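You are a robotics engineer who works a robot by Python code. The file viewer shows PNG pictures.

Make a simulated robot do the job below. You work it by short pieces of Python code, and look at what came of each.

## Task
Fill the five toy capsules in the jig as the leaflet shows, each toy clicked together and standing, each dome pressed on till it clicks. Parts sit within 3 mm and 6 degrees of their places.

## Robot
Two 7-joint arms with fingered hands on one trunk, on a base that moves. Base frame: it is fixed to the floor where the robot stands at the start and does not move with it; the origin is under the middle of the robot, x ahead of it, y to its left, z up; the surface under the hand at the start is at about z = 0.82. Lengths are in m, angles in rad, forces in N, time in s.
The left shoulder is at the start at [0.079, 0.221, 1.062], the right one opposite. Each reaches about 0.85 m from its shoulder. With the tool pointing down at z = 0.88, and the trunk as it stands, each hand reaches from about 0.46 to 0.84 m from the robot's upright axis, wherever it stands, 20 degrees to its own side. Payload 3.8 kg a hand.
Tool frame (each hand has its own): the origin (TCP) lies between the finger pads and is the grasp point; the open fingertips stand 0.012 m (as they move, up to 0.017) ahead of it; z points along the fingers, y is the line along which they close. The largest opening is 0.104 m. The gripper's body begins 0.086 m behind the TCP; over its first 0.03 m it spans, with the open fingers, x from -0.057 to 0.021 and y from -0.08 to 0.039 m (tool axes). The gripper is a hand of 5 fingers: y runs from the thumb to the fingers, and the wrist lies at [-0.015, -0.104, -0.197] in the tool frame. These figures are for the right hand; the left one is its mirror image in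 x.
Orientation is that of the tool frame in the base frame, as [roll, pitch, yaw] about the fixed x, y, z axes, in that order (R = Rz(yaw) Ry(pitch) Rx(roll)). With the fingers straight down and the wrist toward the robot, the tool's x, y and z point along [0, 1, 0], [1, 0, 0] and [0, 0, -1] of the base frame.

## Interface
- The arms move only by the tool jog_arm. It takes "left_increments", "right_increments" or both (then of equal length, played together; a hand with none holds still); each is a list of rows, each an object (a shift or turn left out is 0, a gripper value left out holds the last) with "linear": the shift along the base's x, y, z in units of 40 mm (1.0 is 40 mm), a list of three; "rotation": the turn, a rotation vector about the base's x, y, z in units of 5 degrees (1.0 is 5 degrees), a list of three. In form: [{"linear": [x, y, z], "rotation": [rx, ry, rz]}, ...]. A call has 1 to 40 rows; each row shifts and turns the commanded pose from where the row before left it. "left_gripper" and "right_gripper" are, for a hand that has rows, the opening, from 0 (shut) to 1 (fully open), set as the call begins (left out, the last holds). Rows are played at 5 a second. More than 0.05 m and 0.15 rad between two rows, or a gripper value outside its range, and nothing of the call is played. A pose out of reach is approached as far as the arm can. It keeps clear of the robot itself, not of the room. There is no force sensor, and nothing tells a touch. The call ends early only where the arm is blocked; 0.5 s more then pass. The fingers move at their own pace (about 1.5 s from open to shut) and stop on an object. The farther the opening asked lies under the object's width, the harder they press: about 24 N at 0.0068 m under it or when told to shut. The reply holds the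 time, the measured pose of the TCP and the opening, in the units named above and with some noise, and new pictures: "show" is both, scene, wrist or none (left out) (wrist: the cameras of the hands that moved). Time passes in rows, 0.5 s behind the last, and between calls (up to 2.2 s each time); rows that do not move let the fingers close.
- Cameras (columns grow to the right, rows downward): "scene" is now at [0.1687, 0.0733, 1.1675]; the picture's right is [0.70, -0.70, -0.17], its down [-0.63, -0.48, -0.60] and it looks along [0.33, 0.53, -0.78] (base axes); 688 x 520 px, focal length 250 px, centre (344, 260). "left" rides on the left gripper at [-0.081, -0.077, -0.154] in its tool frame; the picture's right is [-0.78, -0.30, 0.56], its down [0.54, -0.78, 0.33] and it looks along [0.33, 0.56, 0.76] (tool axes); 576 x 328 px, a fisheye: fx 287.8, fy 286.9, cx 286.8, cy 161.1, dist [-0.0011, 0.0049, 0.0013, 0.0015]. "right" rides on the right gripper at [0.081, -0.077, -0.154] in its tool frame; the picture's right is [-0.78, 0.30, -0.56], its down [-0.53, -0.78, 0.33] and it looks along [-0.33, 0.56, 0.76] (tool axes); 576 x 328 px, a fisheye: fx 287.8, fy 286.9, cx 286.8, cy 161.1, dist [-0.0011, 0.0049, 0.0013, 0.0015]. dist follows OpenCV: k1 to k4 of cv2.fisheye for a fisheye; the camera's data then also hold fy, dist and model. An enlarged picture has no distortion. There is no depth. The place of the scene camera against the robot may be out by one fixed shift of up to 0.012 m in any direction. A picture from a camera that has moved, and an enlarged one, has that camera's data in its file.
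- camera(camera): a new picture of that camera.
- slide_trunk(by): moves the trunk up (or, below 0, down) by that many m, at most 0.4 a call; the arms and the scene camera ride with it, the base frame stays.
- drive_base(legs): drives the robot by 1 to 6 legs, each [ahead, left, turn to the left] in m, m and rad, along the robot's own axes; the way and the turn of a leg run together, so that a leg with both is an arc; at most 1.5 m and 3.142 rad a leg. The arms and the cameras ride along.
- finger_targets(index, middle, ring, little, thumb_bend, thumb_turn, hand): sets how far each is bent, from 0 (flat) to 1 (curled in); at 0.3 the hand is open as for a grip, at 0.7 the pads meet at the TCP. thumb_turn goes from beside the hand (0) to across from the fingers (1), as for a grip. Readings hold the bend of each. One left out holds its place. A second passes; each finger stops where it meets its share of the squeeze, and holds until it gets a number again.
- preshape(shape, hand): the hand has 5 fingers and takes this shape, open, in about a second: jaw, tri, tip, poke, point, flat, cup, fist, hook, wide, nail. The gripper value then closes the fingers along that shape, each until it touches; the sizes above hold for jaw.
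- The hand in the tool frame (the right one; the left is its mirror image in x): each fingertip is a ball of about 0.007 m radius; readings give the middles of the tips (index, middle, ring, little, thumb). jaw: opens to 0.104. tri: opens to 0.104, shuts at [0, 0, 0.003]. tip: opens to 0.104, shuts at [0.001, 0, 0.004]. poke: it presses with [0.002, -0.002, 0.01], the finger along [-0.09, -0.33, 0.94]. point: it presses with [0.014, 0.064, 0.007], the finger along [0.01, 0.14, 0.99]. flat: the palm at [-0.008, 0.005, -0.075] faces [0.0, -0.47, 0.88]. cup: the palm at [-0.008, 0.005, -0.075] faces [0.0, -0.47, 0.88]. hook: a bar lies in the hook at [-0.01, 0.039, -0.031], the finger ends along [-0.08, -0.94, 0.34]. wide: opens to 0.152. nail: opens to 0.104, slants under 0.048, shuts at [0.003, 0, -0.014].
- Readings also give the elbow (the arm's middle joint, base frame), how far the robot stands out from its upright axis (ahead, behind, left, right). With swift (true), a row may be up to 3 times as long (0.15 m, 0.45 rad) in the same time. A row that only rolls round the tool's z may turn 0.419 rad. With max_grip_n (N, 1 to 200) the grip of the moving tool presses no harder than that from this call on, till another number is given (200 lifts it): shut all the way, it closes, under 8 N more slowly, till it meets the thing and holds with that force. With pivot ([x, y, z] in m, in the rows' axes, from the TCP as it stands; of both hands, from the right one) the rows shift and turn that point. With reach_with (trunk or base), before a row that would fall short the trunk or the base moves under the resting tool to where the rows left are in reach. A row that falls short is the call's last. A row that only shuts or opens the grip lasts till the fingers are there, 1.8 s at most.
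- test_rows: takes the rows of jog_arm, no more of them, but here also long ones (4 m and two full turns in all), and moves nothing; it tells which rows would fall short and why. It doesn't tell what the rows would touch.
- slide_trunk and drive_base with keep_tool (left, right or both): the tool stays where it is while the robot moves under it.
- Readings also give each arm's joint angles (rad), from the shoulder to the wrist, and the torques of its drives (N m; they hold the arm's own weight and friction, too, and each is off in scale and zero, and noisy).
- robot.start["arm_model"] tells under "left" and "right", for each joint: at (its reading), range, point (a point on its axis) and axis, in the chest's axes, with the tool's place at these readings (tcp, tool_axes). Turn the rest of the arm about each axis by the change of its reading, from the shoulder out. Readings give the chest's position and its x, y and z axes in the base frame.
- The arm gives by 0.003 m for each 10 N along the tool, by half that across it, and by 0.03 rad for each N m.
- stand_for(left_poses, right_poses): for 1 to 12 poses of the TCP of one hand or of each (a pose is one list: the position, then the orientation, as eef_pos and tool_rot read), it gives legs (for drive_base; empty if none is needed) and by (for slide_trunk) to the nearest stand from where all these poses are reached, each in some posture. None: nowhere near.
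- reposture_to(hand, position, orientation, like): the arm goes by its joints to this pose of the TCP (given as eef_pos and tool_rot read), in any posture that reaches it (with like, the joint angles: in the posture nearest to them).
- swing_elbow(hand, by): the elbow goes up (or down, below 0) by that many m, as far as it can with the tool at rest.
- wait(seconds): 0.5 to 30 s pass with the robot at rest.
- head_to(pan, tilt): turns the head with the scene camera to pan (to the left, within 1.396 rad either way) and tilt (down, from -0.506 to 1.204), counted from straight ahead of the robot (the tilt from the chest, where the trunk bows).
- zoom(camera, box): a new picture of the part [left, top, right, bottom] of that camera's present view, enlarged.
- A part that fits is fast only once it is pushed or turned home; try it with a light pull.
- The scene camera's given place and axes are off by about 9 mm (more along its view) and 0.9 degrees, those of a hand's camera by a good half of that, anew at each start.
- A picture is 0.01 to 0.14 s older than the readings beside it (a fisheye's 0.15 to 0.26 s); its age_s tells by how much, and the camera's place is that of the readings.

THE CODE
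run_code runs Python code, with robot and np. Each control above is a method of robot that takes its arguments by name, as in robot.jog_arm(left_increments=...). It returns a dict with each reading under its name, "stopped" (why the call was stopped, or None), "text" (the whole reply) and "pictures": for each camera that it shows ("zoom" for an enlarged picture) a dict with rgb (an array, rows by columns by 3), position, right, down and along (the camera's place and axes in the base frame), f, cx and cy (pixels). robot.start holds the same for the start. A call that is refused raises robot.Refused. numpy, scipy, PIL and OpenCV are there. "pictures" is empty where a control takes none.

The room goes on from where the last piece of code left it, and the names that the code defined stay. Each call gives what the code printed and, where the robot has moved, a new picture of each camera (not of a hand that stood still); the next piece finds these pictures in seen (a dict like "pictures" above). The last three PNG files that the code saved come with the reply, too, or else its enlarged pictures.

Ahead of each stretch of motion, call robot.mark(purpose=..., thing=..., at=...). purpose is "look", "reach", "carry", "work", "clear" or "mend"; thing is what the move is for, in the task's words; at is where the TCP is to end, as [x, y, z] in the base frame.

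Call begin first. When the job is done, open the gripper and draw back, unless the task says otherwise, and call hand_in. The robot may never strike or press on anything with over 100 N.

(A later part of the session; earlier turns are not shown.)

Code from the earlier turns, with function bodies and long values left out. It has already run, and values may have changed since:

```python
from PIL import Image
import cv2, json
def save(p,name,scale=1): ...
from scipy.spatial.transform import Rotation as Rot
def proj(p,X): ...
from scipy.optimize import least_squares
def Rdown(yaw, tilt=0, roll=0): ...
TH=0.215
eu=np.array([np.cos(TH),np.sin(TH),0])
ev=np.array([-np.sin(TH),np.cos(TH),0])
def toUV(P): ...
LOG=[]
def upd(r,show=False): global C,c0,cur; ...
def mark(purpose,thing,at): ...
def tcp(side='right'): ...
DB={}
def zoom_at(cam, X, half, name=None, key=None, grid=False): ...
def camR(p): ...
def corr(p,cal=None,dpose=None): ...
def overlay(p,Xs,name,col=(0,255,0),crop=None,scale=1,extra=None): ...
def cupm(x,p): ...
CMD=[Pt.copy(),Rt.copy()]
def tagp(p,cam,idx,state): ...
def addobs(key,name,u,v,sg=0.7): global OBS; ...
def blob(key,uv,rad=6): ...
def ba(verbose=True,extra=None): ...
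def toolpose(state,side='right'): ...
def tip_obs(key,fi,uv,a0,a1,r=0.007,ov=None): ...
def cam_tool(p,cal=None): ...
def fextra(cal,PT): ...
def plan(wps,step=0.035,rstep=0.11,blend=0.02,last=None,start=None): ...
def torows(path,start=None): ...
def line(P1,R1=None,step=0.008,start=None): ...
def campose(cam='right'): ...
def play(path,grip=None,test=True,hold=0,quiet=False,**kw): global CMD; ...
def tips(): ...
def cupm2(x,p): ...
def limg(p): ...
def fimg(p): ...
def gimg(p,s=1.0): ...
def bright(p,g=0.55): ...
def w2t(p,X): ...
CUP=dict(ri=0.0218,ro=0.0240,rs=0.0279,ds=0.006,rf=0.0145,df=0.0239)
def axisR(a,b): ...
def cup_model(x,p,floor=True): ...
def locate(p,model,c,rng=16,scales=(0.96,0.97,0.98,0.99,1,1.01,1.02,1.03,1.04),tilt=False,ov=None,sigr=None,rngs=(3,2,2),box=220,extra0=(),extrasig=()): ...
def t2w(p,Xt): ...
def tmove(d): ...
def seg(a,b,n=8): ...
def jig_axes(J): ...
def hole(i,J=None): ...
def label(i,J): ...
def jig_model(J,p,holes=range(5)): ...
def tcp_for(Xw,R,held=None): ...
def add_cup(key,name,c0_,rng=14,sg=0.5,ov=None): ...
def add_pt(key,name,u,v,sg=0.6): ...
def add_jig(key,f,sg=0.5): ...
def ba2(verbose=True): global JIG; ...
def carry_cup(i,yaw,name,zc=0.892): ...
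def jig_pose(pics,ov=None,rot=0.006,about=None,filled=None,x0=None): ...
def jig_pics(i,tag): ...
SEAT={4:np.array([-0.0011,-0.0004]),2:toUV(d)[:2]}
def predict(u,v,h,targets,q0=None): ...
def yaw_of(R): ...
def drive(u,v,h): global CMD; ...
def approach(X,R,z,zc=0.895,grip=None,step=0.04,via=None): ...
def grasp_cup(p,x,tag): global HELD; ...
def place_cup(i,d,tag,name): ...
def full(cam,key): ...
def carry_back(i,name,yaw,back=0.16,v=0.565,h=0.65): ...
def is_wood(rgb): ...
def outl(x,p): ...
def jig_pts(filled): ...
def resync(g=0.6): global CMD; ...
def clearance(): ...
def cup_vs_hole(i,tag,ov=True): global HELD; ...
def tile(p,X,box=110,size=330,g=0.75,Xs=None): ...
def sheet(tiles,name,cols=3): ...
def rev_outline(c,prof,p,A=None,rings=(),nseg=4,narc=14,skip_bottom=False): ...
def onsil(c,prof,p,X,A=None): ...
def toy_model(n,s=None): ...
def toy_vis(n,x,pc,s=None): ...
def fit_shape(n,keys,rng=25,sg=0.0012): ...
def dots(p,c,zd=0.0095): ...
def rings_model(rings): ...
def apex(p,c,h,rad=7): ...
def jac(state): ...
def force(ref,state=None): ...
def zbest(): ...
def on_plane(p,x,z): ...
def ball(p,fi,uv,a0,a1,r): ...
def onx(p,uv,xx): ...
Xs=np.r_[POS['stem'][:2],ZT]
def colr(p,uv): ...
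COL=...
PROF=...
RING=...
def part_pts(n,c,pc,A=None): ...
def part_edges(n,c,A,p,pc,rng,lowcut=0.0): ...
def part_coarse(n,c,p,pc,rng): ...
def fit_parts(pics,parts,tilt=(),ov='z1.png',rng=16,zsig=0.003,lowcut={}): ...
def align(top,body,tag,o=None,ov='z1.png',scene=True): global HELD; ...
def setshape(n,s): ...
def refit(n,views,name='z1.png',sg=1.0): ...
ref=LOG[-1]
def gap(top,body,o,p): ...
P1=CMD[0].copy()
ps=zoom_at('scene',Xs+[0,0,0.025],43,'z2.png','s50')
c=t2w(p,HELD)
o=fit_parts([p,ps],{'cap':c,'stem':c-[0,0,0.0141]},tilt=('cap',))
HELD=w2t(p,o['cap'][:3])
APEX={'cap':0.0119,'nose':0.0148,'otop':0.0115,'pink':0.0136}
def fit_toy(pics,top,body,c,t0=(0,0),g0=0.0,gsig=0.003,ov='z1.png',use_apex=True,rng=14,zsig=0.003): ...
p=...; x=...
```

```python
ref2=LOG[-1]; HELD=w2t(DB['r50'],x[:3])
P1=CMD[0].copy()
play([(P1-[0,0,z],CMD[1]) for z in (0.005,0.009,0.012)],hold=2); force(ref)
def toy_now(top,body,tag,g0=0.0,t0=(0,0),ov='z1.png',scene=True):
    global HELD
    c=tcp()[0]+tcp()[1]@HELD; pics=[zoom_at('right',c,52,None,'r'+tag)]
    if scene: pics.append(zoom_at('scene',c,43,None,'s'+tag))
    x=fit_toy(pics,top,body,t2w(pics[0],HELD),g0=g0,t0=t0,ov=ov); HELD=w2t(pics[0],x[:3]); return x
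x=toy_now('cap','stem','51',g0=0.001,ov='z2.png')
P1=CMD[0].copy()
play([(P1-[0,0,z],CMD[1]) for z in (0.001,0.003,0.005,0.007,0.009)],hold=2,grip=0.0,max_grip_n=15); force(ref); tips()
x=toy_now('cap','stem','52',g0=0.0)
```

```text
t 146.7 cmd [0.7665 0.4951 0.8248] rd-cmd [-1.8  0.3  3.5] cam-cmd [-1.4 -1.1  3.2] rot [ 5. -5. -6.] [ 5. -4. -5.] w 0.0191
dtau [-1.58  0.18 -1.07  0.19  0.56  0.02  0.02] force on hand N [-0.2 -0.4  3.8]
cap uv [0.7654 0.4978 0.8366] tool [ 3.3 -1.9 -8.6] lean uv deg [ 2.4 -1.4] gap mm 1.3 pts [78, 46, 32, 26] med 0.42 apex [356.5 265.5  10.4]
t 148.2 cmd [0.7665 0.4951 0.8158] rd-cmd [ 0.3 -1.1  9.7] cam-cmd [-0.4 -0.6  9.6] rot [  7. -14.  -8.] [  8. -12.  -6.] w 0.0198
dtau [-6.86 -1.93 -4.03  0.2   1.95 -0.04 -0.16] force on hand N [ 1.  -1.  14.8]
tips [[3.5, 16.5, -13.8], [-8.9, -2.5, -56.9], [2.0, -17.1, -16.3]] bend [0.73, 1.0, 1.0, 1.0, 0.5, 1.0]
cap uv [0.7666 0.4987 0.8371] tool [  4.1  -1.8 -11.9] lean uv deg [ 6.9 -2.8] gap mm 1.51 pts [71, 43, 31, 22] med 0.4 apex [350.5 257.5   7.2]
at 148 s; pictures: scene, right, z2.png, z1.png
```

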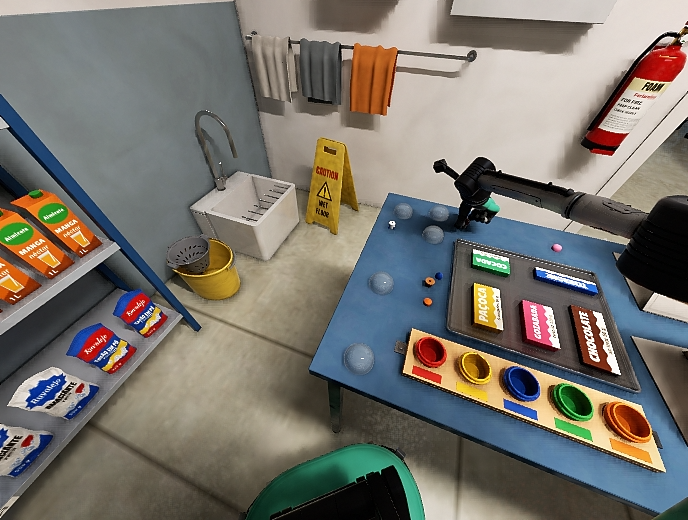

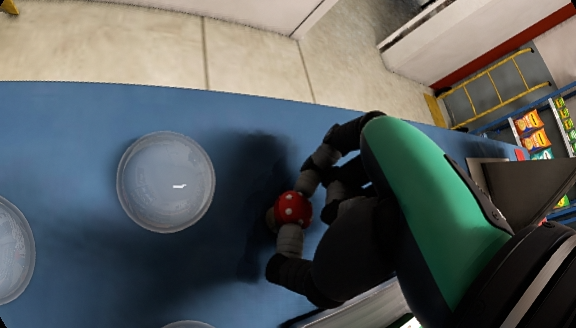

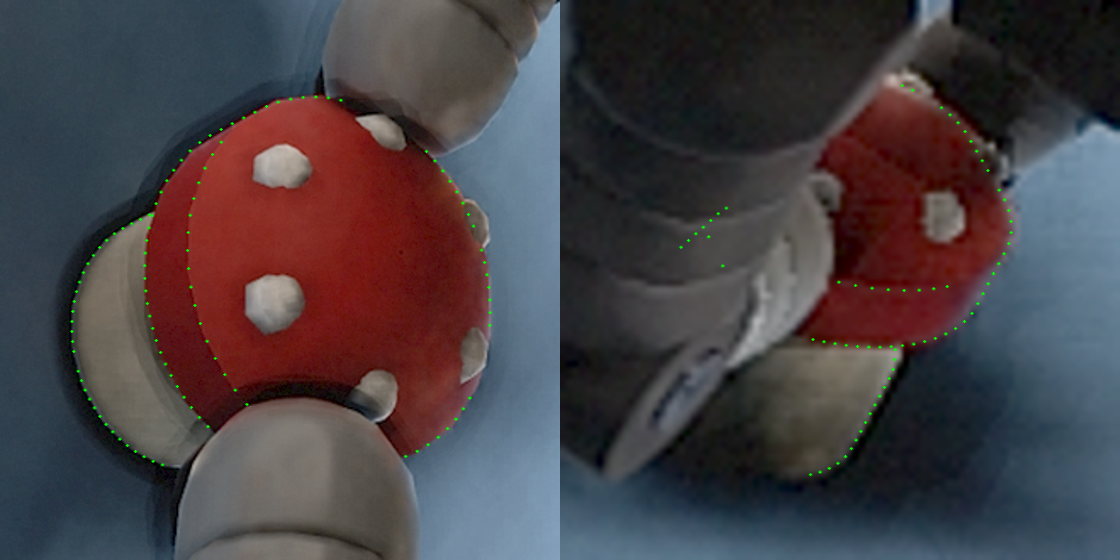

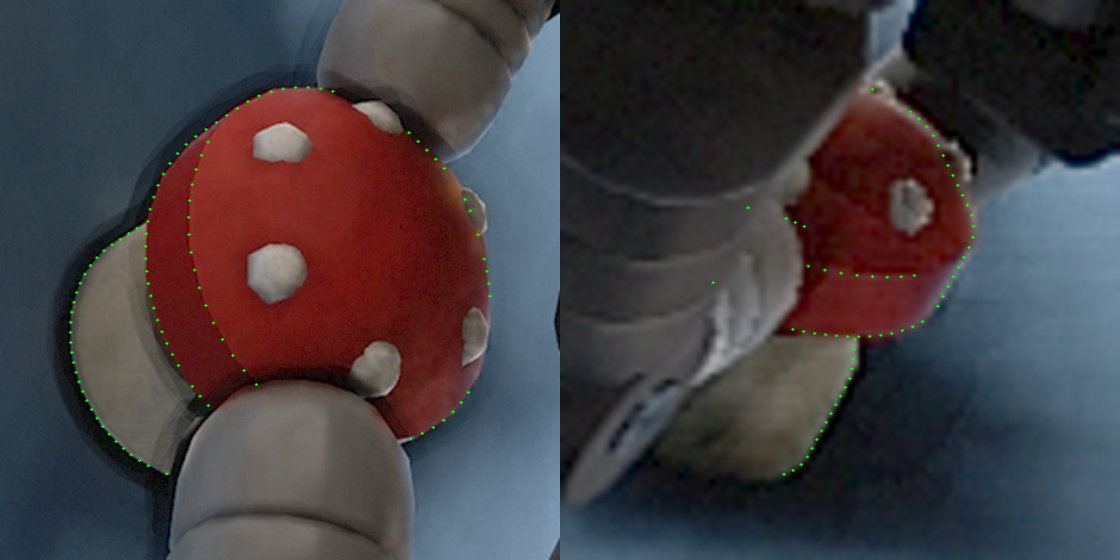

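```python
P1=CMD[0].copy()
play([(P1+[0,0,z],CMD[1]) for z in (0.003,0.006,0.009)],hold=1,grip=0.0,max_grip_n=5); force(ref)
play([],grip=0.036,hold=1); tips()
x=toy_now('cap','stem','53',g0=0.001)
save(bright(DB['s53'],0.6),'z2.png')
```

```text
t 149.7 cmd [0.7665 0.4951 0.8248] rd-cmd [-1.7  0.5  1. ] cam-cmd [-1.9 -0.6  1.2] rot [ 4. -6. -5.] [ 3. -4. -7.] w 0.0181
dtau [-1.23 -0.1  -0.65 -0.49  0.3  -0.02 -0.04] force on hand N [-0.3  0.3  3. ]
t 151.3 cmd [0.7665 0.4951 0.8248] rd-cmd [-1.9 -1.9  1.3] cam-cmd [-1.4 -1.8  1.6] rot [ 3. -5. -5.] [ 3. -1. -6.] w 0.0358
tips [[1.7, 25.2, -15.0], [-9.3, -3.8, -47.8], [0.3, -26.3, -14.9]] bend [0.68, 0.93, 0.96, 0.97, 0.46, 1.0]
cap uv [0.7677 0.4982 0.8368] tool [  5.5  -0.6 -10.4] lean uv deg [-0.2  0.3] gap mm 1.51 pts [93, 47, 16, 26] med 0.31 apex [330.5 253.5  10.3]
at 151 s; pictures: scene, right, z1.png, z2.png
```

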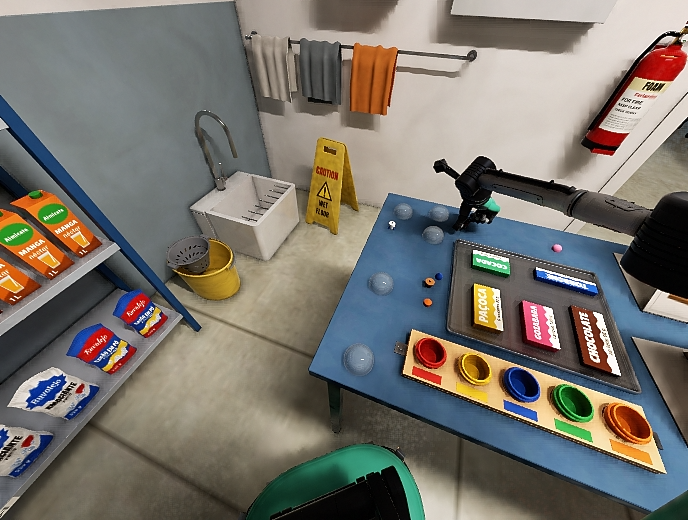

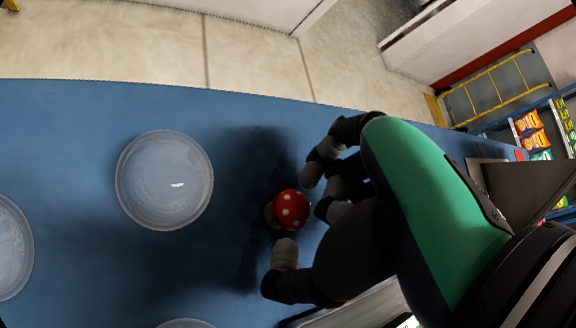

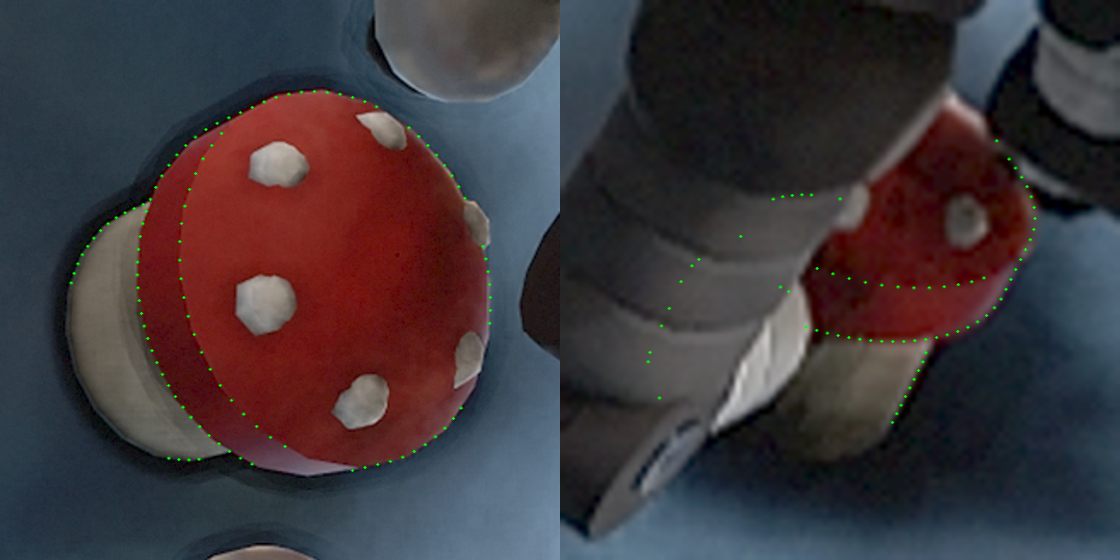

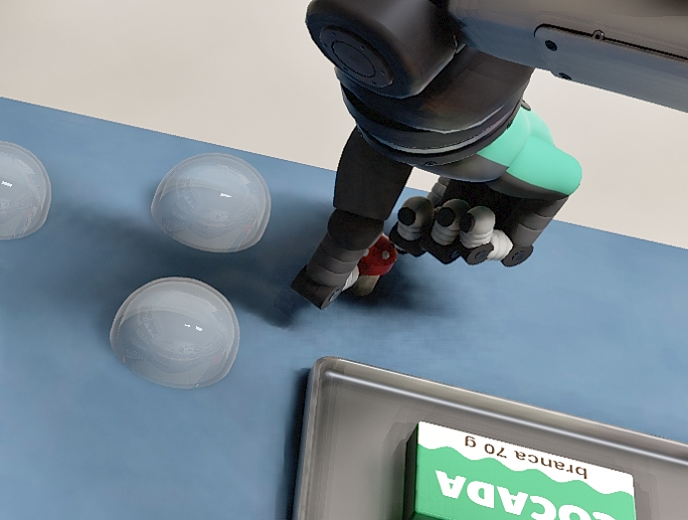

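```python
p=DB['r53']; pc=corr(p)
xc=locate(p,cap_model:=rings_model([(0.0126,0.0054,0,354,72),(0.0126,0.0,-75,75,30)]),x[:3],rng=4,scales=(1,),sigr=0.003)
u,v=proj(pc,xc[:3])[0]
ex=[(part_pts('stem',xc[:3]-[0,0,0.01407+g],pc)[0][:90]+xc[:3]-[0,0,0.01407+g],col) for g,col in ((0,(255,255,0)),(0.0015,(0,255,255)))]
overlay(bright(p,0.5),cap_model(xc,pc)[0],'z1.png',crop=(u-170,v-140,u+150,v+140),scale=3.2,extra=ex)
p=DB['r4_far']; pc=corr(p); u,v=proj(pc,Xs+[0,0,0.012])[0]
Image.fromarray(p['rgb']).crop((int(u)-35,int(v)-35,int(u)+35,int(v)+35)).resize((700,700),Image.LANCZOS).save('z2.png'); print(np.linalg.norm(proj(pc,Xs+[0,0,0.019])-proj(pc,Xs+[0,0,0.014]))*10/5,'px per mm of height')
```

```text
score 0.98 in 89/102 uv [0.7676 0.4984 0.8371] tool [  5.7  -0.8 -10.7]
20.65808899922403 px per mm of height
at 151 s; pictures: z1.png, z2.png
```

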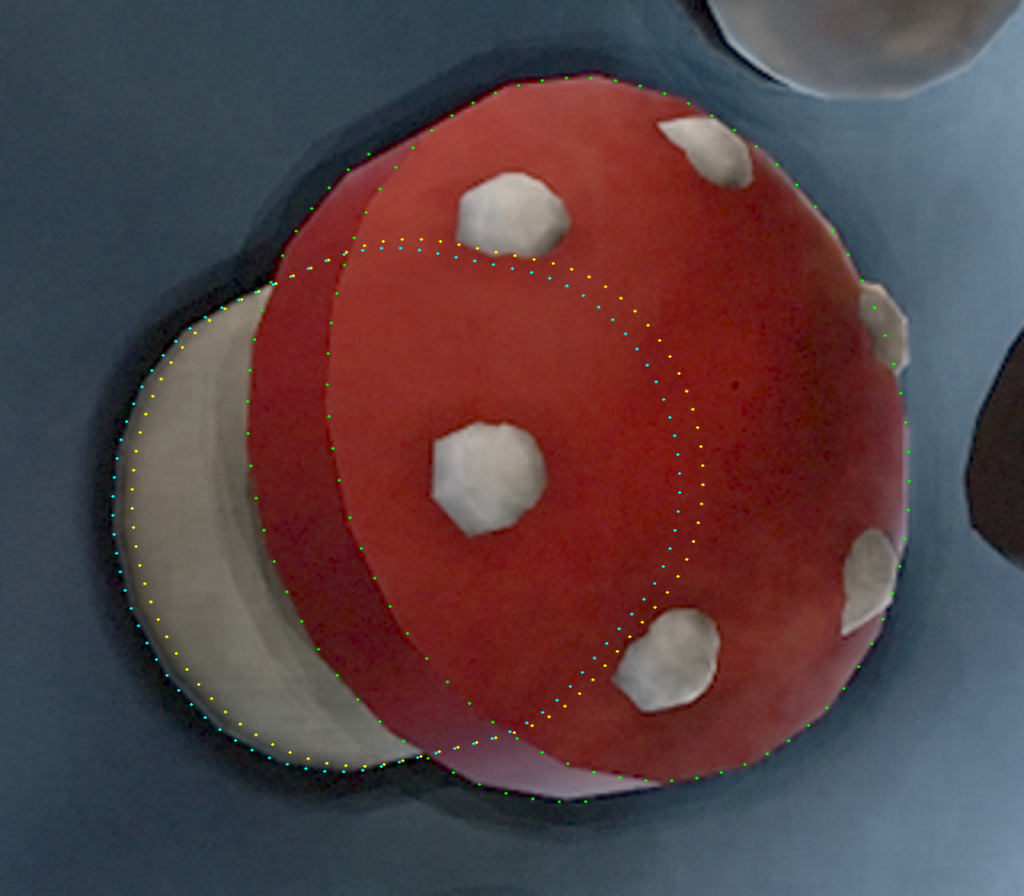

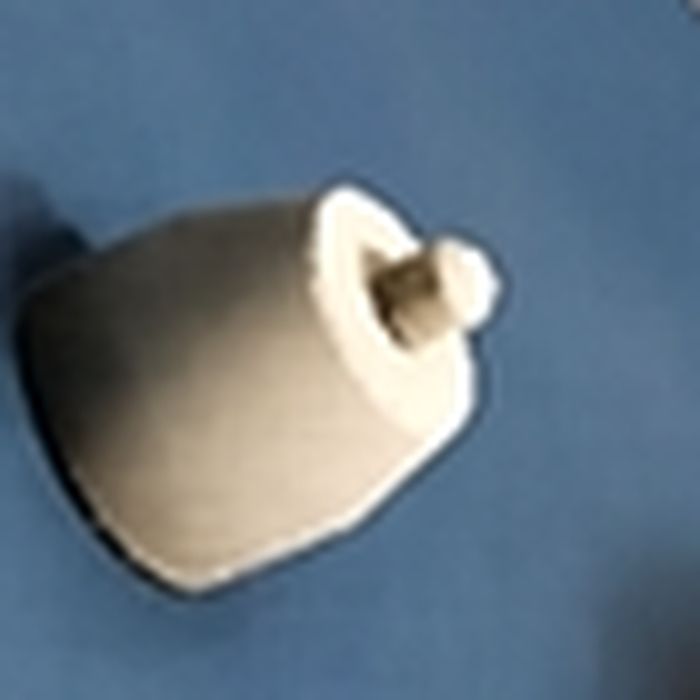

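```python
resync(1.0)
HELD=w2t(DB['r53'],xc[:3]); d=CMD[1]@(HELD-np.array([0.0018,-0.0005,-0.0077+0.0119+0.0015]))
play([(CMD[0]+d*k,CMD[1]) for k in (0.4,0.8,1.0)],quiet=True)
play([],grip=0.008,hold=1,max_grip_n=200); tips(); ref=LOG[-1]
HELD=np.array([0.0018,-0.0005,0.0057]); x=toy_now('cap','stem','54',g0=0.001)
```

```text
t 154.1 cmd [0.7668 0.4966 0.8427] rd-cmd [0.1 1.9 0.2] cam-cmd [-0.   0.8  0.8] rot [ 3. -5. -5.] [ 1. -2. -6.] w 0.0083
tips [[4.1, 10.5, -14.0], [-9.9, -3.8, -47.2], [3.5, -11.8, -14.9]] bend [0.74, 0.93, 0.95, 0.96, 0.5, 1.0]
cap uv [0.7674 0.4986 0.8369] tool [ 1.3 -0.1  6.5] lean uv deg [-0.1  0.1] gap mm 1.25 pts [67, 69, 23, 36] med 0.41 apex [347.5 263.5  16.7]
at 154 s; pictures: scene, right, z1.png
```

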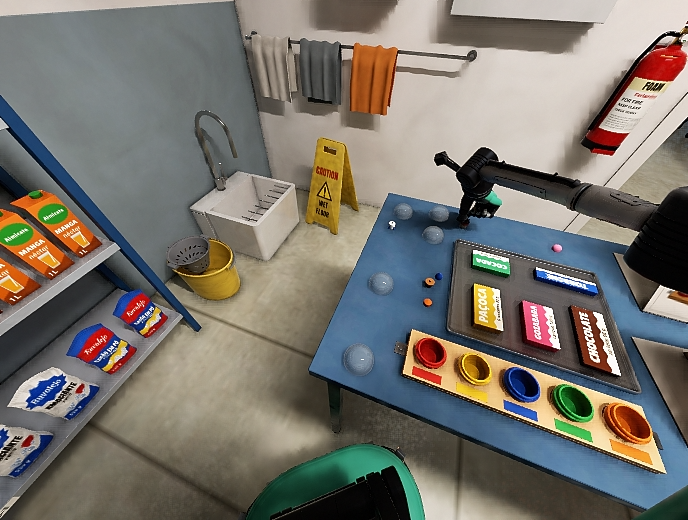

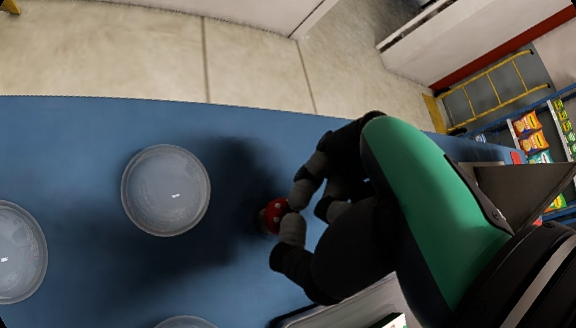

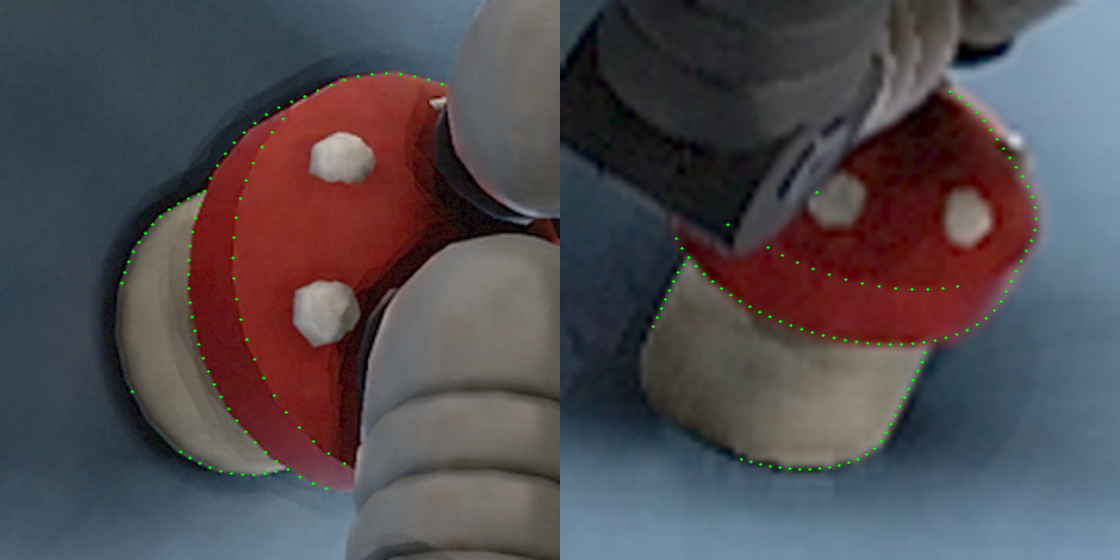

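```python
P1=CMD[0]+CMD[1]@np.array([-0.0023,0.0004,0.001]); ey=CMD[1][:,1]
path=[(P1,CMD[1]),(P1-[0,0,0.0022],CMD[1])]+[(P1-[0,0,0.0022+z]-ey*z*0.15,CMD[1]) for z in (0.002,0.004,0.006)]
play(path,hold=2); force(ref); tips()
HELD=np.array([0.0036,-0.0005,0.003]); x=toy_now('cap','stem','55',g0=0.001)
```

```text
t 156.0 cmd [0.7651 0.495  0.8335] rd-cmd [2.  1.4 3.9] cam-cmd [0.6 2.4 2.2] rot [ 2. -4. -7.] [ 3. -1. -8.] w 0.009
dtau [-3.78 -1.28 -2.25  0.14  0.67  0.06 -0.03] force on hand N [-0.7 -0.5  7.8]
tips [[4.0, 8.3, -16.3], [-8.6, -3.7, -50.0], [2.3, -9.3, -16.6]] bend [0.76, 0.95, 0.96, 0.98, 0.5, 1.0]
cap uv [0.7682 0.4998 0.8352] tool [3.4 0.3 0.3] lean uv deg [1.8 0.7] gap mm 1.11 pts [67, 47, 33, 32] med 0.38 apex [342.5 275.5  16.3]
at 156 s; pictures: scene, right, z1.png
```

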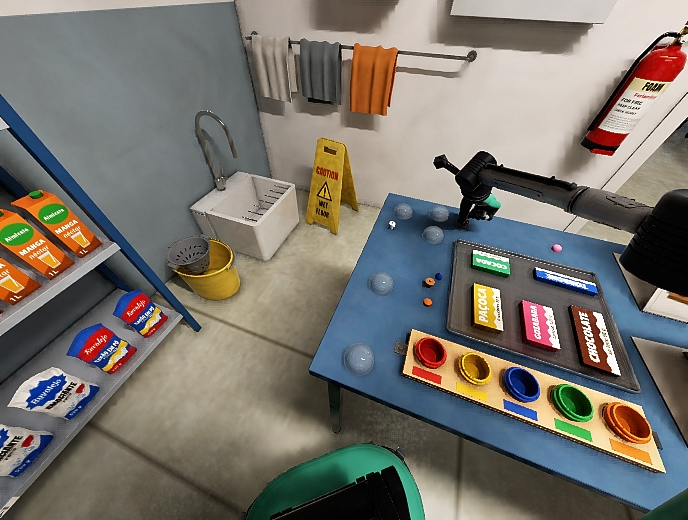

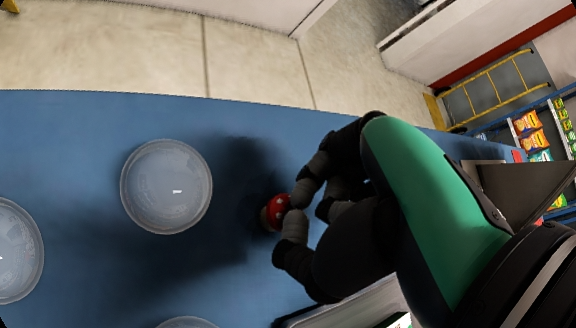

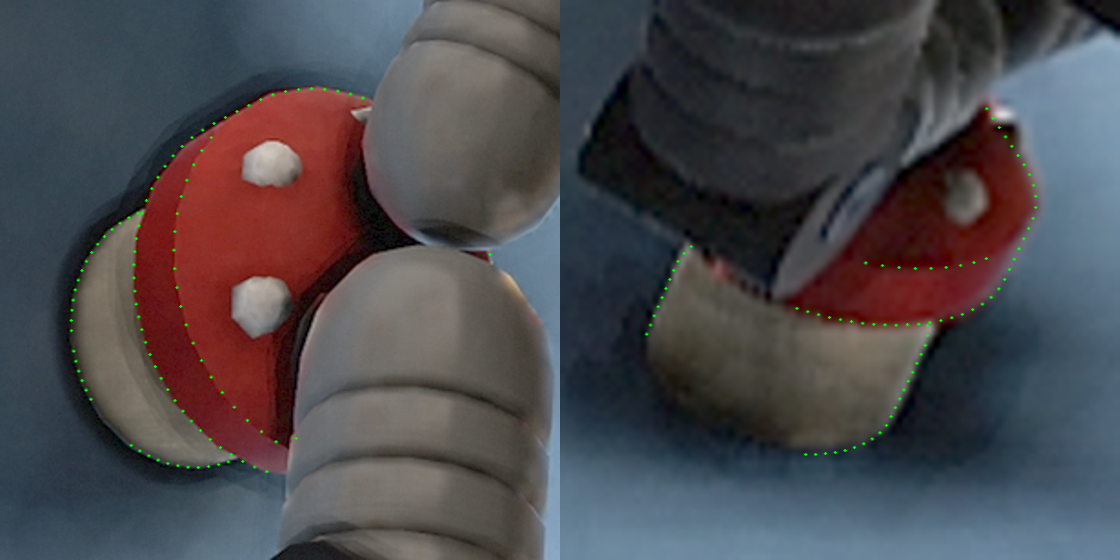

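```python
P1=CMD[0].copy(); lat=-ey*0.2-ev*0.08
play([(P1-[0,0,z]+lat*z,CMD[1]) for z in (0.003,0.006,0.009)],hold=2); force(ref); tips()
HELD=HELD-[0,0,0.002]; x=toy_now('cap','stem','56',g0=0.001)
```

```text
t 157.7 cmd [0.7636 0.4953 0.8245] rd-cmd [ 0.6  3.2 11.2] cam-cmd [ 0.8  2.2 10.2] rot [ 8. -9. -6.] [ 9. -9. -7.] w 0.0085
dtau [-10.22  -3.31  -5.57   0.62   2.81  -0.32  -0.23] force on hand N [ 2.8 -1.4 20.2]
tips [[4.4, 7.3, -17.9], [-8.0, -4.8, -50.5], [2.9, -7.7, -18.2]] bend [0.77, 0.95, 0.96, 0.98, 1.0, 1.0]
cap uv [0.7661 0.501  0.8364] tool [ 3.8 -0.6 -1.7] lean uv deg [-1.  1.] gap mm 0.6 pts [66, 47, 30, 19] med 0.27 apex None
at 158 s; pictures: scene, z1.png
```

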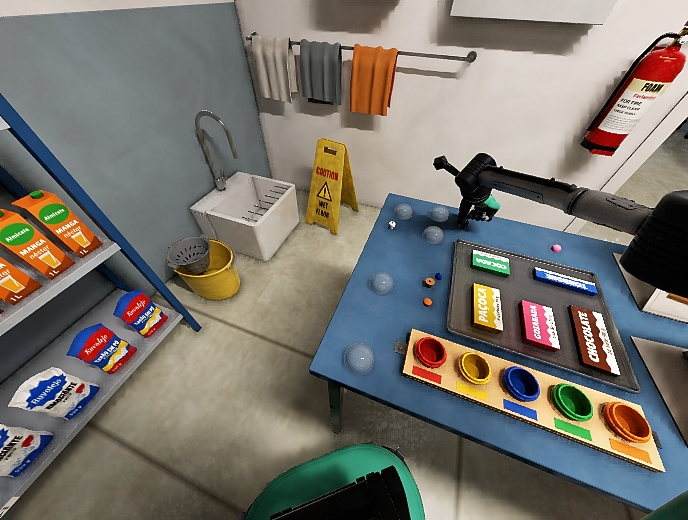

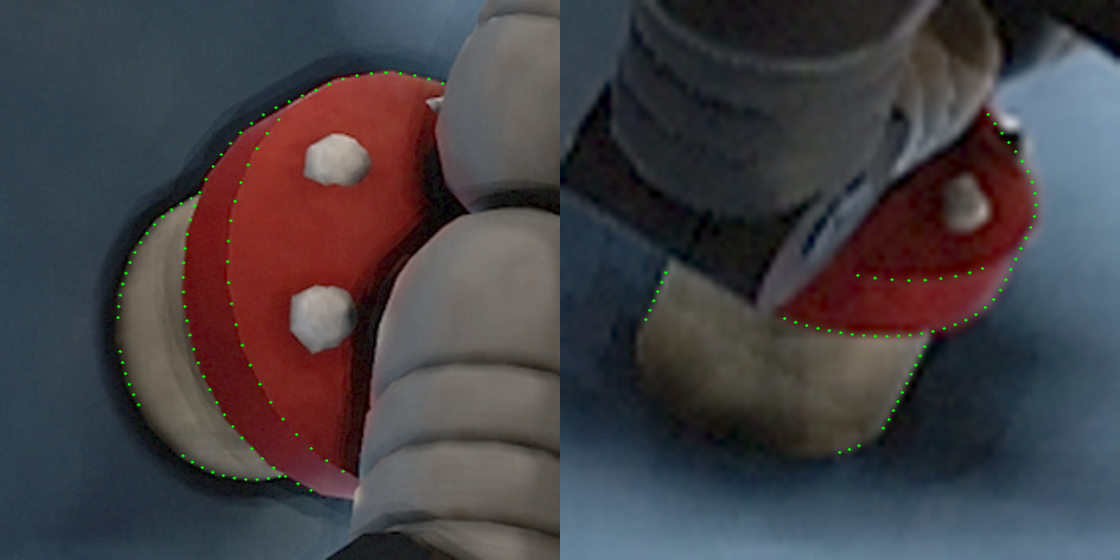

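```python
Ptop=CMD[0]+[0,0,0.018]-lat*0.009+ey*0.0009
P1=CMD[0].copy(); lat2=-ey*0.18-ev*0.1
play([(P1-[0,0,z]+lat2*z,CMD[1]) for z in (0.003,0.006)],hold=2); force(ref); tips()
x=toy_now('cap','stem','57',g0=0.0005,ov='z2.png')
P1=CMD[0].copy()
play([(P1+(Ptop-P1)*k,CMD[1]) for k in (0.25,0.5,0.75,1.0)],hold=2); force(ref); tips()
HELD=np.array([0.0036,-0.0005,0.0055]); x=toy_now('cap','stem','58',g0=0.0005)
```

```text
t 159.0 cmd [0.7627 0.4953 0.8185] rd-cmd [ 3.   2.6 16.1] cam-cmd [ 2.5  2.2 15.7] rot [ 11. -14. -10.] [ 10. -13. -10.] w 0.0089
dtau [-13.73  -5.09  -7.69   0.47   3.78  -0.09  -0.23] force on hand N [ 1.4 -2.6 29.3]
tips [[4.4, 7.3, -17.9], [-7.9, -4.1, -51.9], [2.9, -7.7, -18.2]] bend [0.77, 0.96, 0.98, 0.99, 1.0, 1.0]
cap uv [0.7666 0.5008 0.836 ] tool [ 3.5 -0.7 -1.8] lean uv deg [-0.4  1.8] gap mm 0.8 pts [65, 46, 30, 19] med 0.3 apex None
t 160.7 cmd [0.7658 0.4945 0.8425] rd-cmd [-1.1  2.5  1.2] cam-cmd [0.6 1.6 0.5] rot [ 0.  1. -5.] [-2.  2. -7.] w 0.0084
dtau [ 0.14 -0.42  0.   -0.14  0.01  0.    0.01] force on hand N [-0.1 -0.1  0.1]
tips [[4.2, 11.1, -12.6], [-8.6, -4.0, -47.4], [2.6, -11.7, -15.3]] bend [0.74, 0.93, 0.95, 0.96, 0.5, 1.0]
cap uv [0.7661 0.5014 0.8376] tool [ 4.2 -3.3  5.3] lean uv deg [-0.   0.2] gap mm 0.55 pts [72, 66, 37, 37] med 0.3 apex [336.5 274.5  18.6]
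at 161 s; pictures: scene, right, z2.png, z1.png
```

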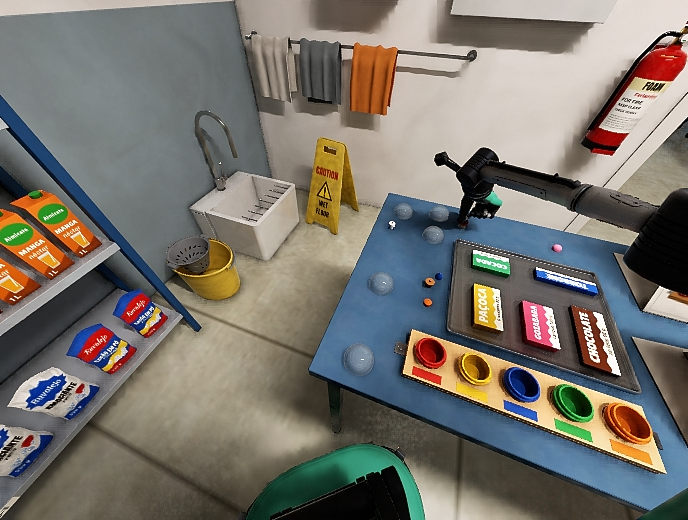

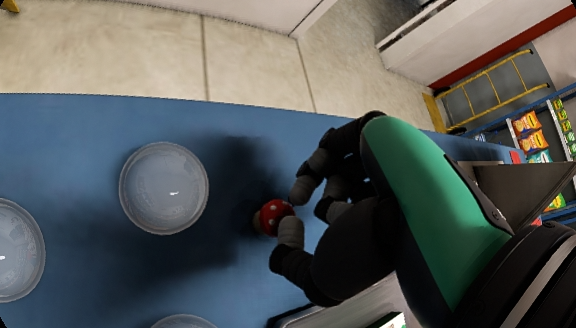

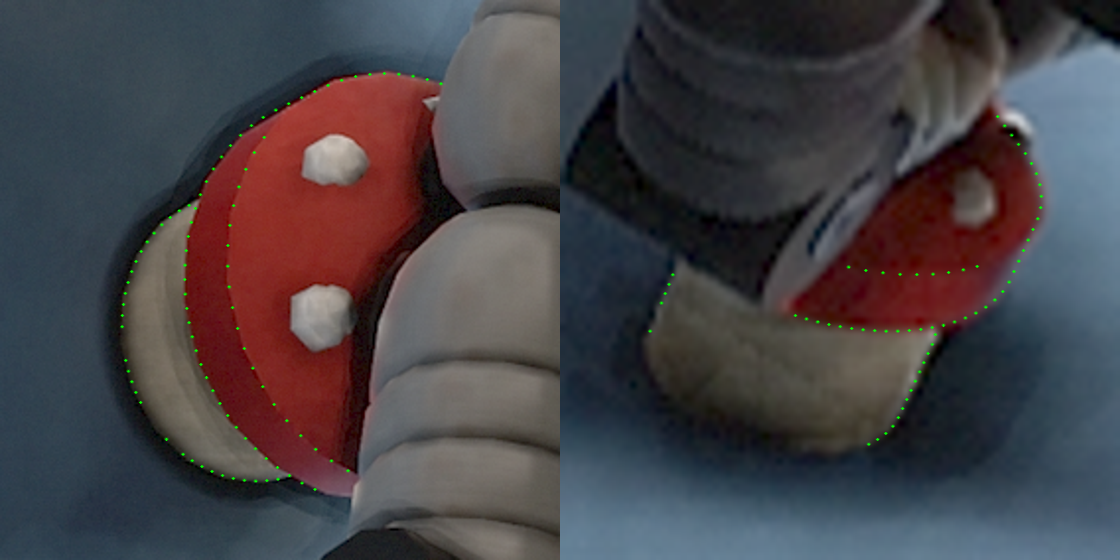

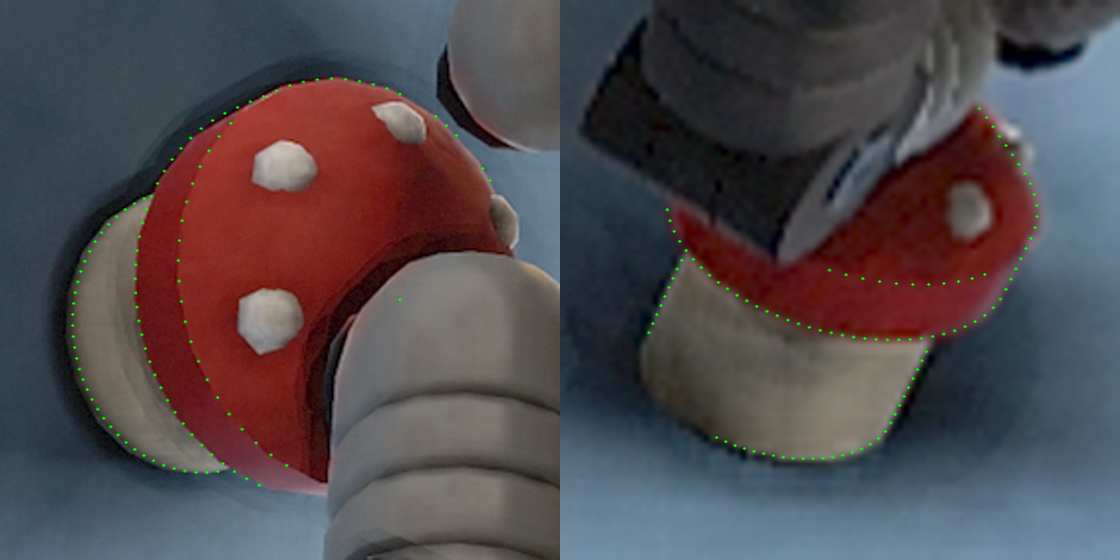

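```python
PROF['stem']=[(9.39,0),(9.46,7.3),(7.08,14.6)]; RING['stem']=[]
resync(1.0)
GT=np.array([0.0021,-0.0005,-0.0063]); d=CMD[1]@(HELD-GT)
mark('reach','mushroom',CMD[0]+d)
P0=CMD[0].copy(); path=[(P0+np.r_[d[:2],0]*0.5,CMD[1]),(P0+np.r_[d[:2],0],CMD[1]),(P0+np.r_[d[:2],0],CMD[1])]+[(P0+np.r_[d[:2],d[2]*k],CMD[1]) for k in (0.3,0.65,0.9,1.0)]
play(path,grip=0.035,hold=2); tips()
HELD=GT.copy(); x=toy_now('cap','stem','59')
```

```text
t 162.7 cmd [0.7645 0.4999 0.8317] rd-cmd [ 0.2  0.7 -2.4] cam-cmd [ 1.4 -0.  -0.5] rot [ 0.  1. -5.] [-1.  3. -6.] w 0.0346
tips [[1.9, 25.2, -12.7], [-8.6, -4.0, -47.4], [2.3, -25.6, -15.3]] bend [0.67, 0.93, 0.95, 0.96, 0.48, 1.0]
cap uv [0.7663 0.5012 0.838 ] tool [ 1.3 -0.5 -6.7] lean uv deg [-0.3  0.1] gap mm -0.0 pts [90, 64, 33, 25] med 0.43 apex [362.5 261.5   8.9]
at 163 s; pictures: scene, right, z1.png
```

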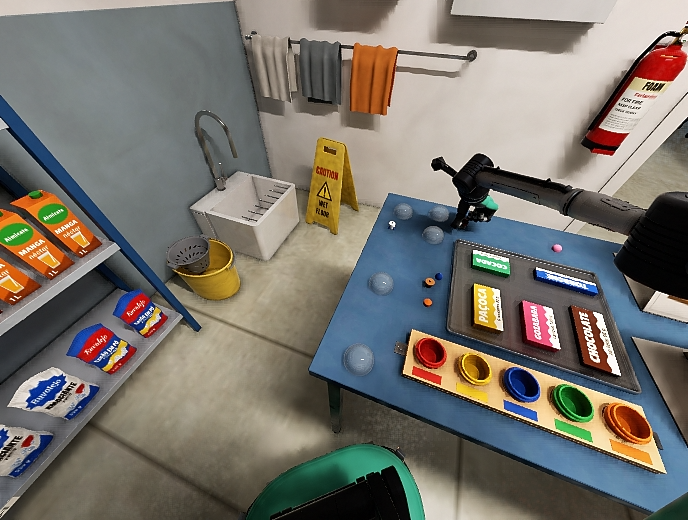

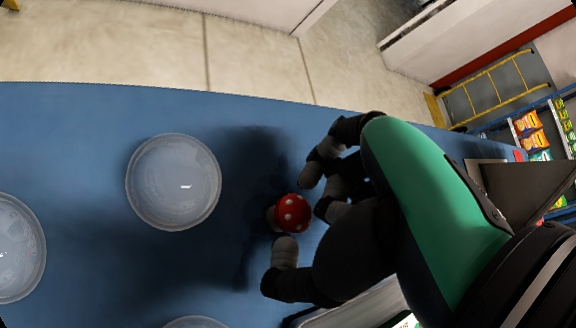

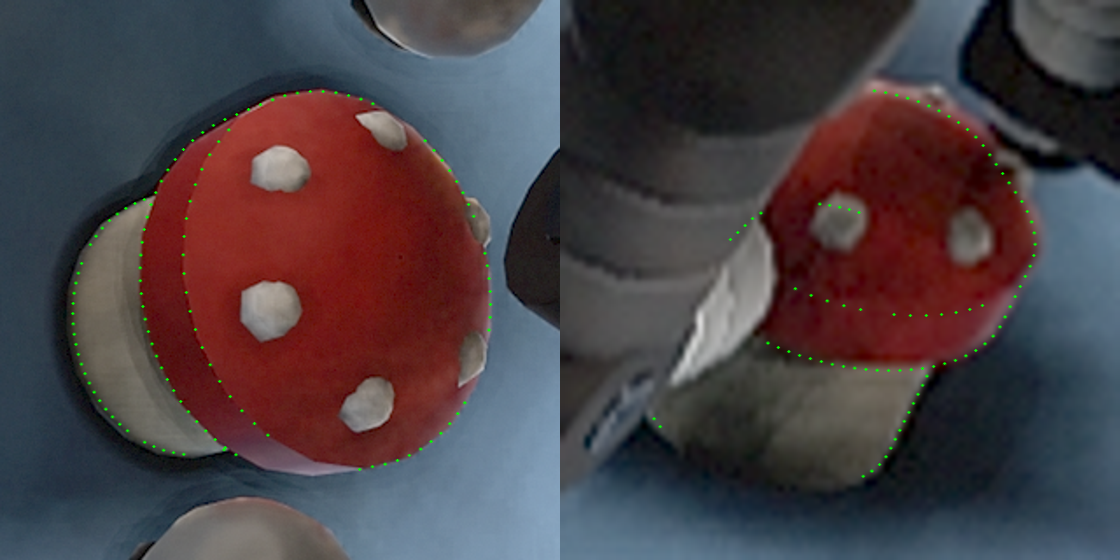

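```python
play([(CMD[0]+CMD[1]@np.array([-0.0005,0,0.0]),CMD[1])],grip=0.0,hold=5,max_grip_n=5); tips()
mark('carry','mushroom',hole(0)+[0,0,0.01])
play([(CMD[0]+[0,0,z],CMD[1]) for z in (0.003,0.007)],hold=3); tips()
x=toy_now('cap','stem','60')
```

```text
t 164.8 cmd [0.7642 0.4995 0.8317] rd-cmd [ 0.3  1.5 -0.1] cam-cmd [ 0.6  0.1 -1.2] rot [ 0.  1. -5.] [ 0.  3. -6.] w 0.0194
tips [[3.0, 16.4, -12.9], [-9.4, -2.9, -57.2], [3.6, -19.1, -14.9]] bend [0.72, 1.0, 1.0, 1.0, 0.5, 1.0]
t 165.9 cmd [0.7642 0.4995 0.8387] rd-cmd [ 0.6  0.3 -0.3] cam-cmd [ 0.4 -1.  -2.4] rot [ 0.  1. -5.] [ 0.  2. -4.] w 0.019
tips [[3.0, 16.4, -12.9], [-9.4, -2.9, -57.2], [2.9, -19.3, -14.7]] bend [0.72, 1.0, 1.0, 1.0, 0.5, 1.0]
cap uv [0.7639 0.5004 0.8418] tool [ 1.2 -1.7 -5.5] lean uv deg [-2.2  2. ] gap mm 0.84 pts [71, 64, 26, 46] med 0.3 apex [329.5 292.5  10.3]
at 166 s; pictures: scene, right, z1.png
```

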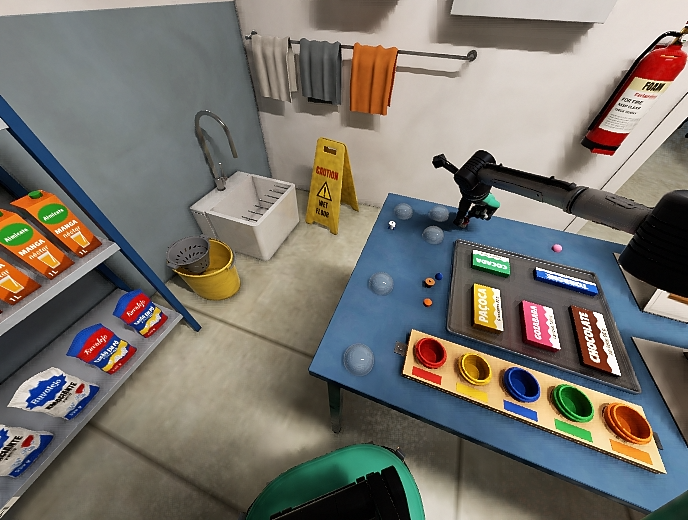

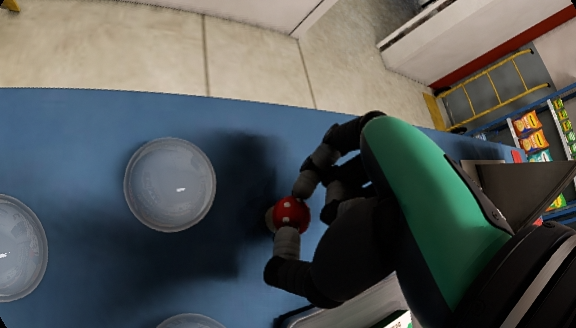

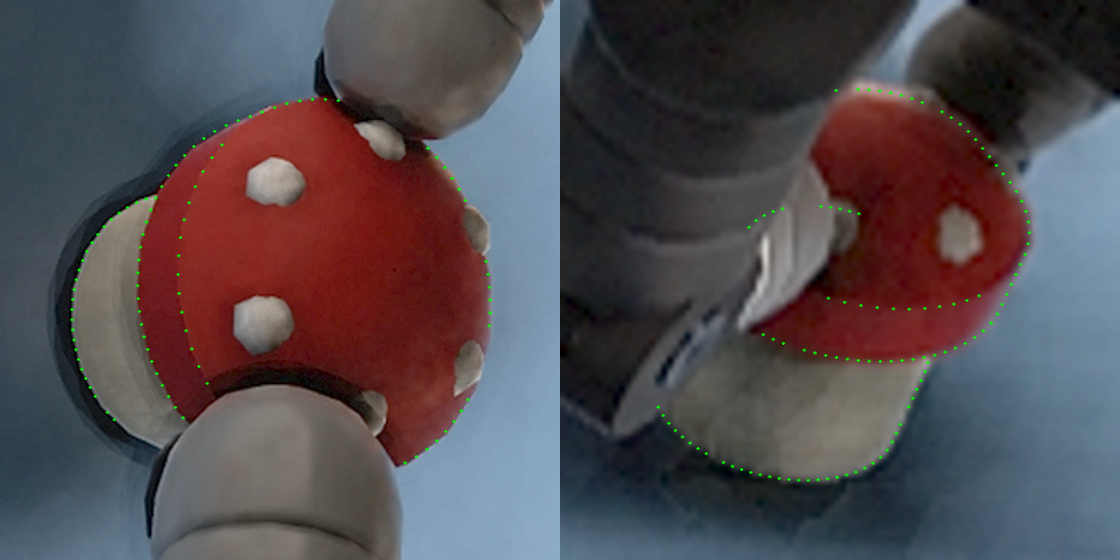

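```python
PROF['stem']=[(9.39,0),(9.46,8.1),(7.08,15.4)]
upd(robot.wait(seconds=1.0)); tips()
x=toy_now('cap','stem','61'); print(dots(DB['r61'],x[:3],0.0093),yaw_of(tcp()[1])-TH)
```

```text
tips [[3.0, 16.4, -12.9], [-9.4, -2.9, -57.2], [2.9, -19.3, -14.7]] bend [0.72, 1.0, 1.0, 1.0, 0.5, 1.0]
cap uv [0.7636 0.5006 0.8419] tool [ 1.3 -1.7 -5.6] lean uv deg [-2.1  1.9] gap mm -0.01 pts [71, 64, 27, 37] med 0.34 apex [341.5 281.5   7.9]
(np.float64(-15.927071161711684), 3) -0.6047963267948965
at 167 s; pictures: scene, z1.png
```

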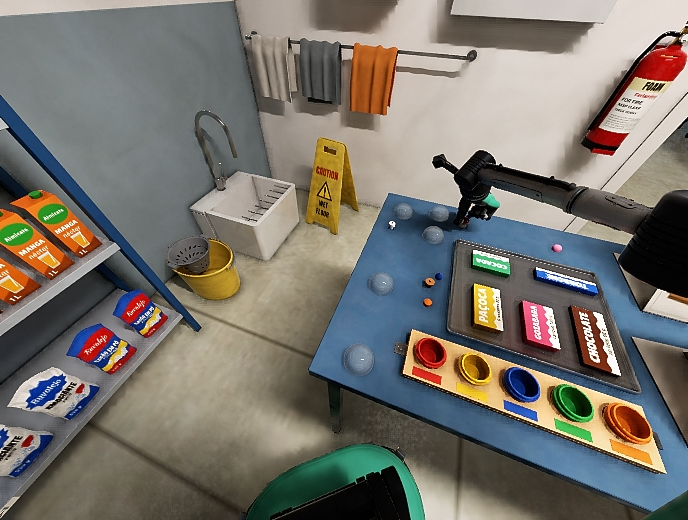

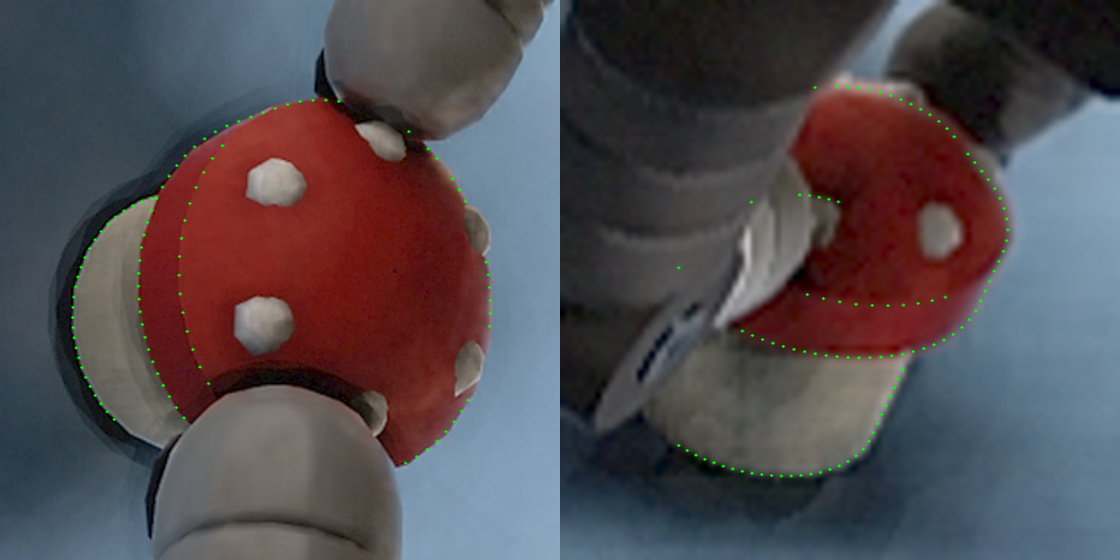

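```python
def level_for(x,p,yaw):
    """hand orientation at this yaw that stands the held toy upright"""
    ct=cam_tool(p); Rt=camR(corr(p))@camR(ct).T; n_tool=Rt.T@axisR(*x[3:5])[:,2]
    R=Rdown(TH+yaw); n=R@n_tool; return Rot.from_rotvec(np.cross(n,[0,0,1.])).as_matrix()@R
def base_uv(): return toUV([*cur['robot x, y, heading'][:2],0])[:2]
SEATZ=0.019
def cupc(i): return hole(i)+eu*SEAT[i][0]+ev*SEAT[i][1]+[0,0,SEATZ]
resync(1.0)
Rp=level_for(x,DB['r61'],0.2); print(np.degrees(Rot.from_matrix(Rp@Rdown(TH+0.2).T).magnitude()))
Pm=np.r_[(hole(0)+eu*0.145)[:2],0.878]
play(plan([(CMD[0]+[0,0,0.022],CMD[1]),(np.r_[CMD[0][:2],0.872]-eu*0.03+ev*0.005,Rdown(TH-0.5)),(Pm,Rp)],step=0.03,rstep=0.12),quiet=True)
assert cur['right_grip_width']>0.015
drive(base_uv()[0]-0.145,0.57,0.66); resync(1.0); assert cur['right_grip_width']>0.015
Pp=tcp_for(cupc(0)+[0,0,0.0154+0.002],Rp)
play(plan([(Pp,Rp)],step=0.01),hold=2)
def toy_vs_cup(top,body,i,tag,scene=False):
    global HELD
    p=zoom_at('right',cupc(i),62,None,'r'+tag+'c'); xc=locate(p,lambda x,pp:cup_model(x,pp,False),cupc(i),rng=26,ov='z2.png',box=250)
    x=toy_now(top,body,tag,scene=scene); n=axisR(*x[3:5])[:,2]; foot=x[:3]-n*PROF[body][-1][1]*1e-3
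    d=foot-(xc[:3]-[0,0,CUP['df']]); print('foot - cup floor mm',(toUV(d)*1e3).round(1),'cup rim in tool',(w2t(p,xc[:3])*1e3).round(1)); return d,x,xc
d,x,xc=toy_vs_cup('cap','stem',0,'62')
```

```text
2.936119068340876
base uv [-0.1651  0.5684] head 0.663 tcp [0.3451 0.5373 0.8784]
t 172.1 z 0.8784 chest [-0.2804, 0.5187, 1.1958] elbow [0.1967 0.2015 1.1864]
t 173.2 cmd [0.3422 0.5398 0.8672] rd-cmd [ 1.3 -0.3  0.7] cam-cmd [ 2.2 -1.2 -1. ] rot [-1.  2. -9.] [  0.   1. -10.] w 0.0182
score 0.77 in 137/180 uv [0.3425 0.5399 0.8544] tool [ 1.5 -1.  11.8]
cap uv [0.3431 0.5398 0.8717] tool [ 1.4 -1.3 -5.5] lean uv deg [2.7 2.1] gap mm 0.11 pts [56, 23] med 0.3 apex [339.5 271.5   5. ]
foot - cup floor mm [-0.1 -0.6 25.5] cup rim in tool [ 1.5 -1.  11.8]
at 173 s; pictures: scene, right, left, z2.png, z1.png
```

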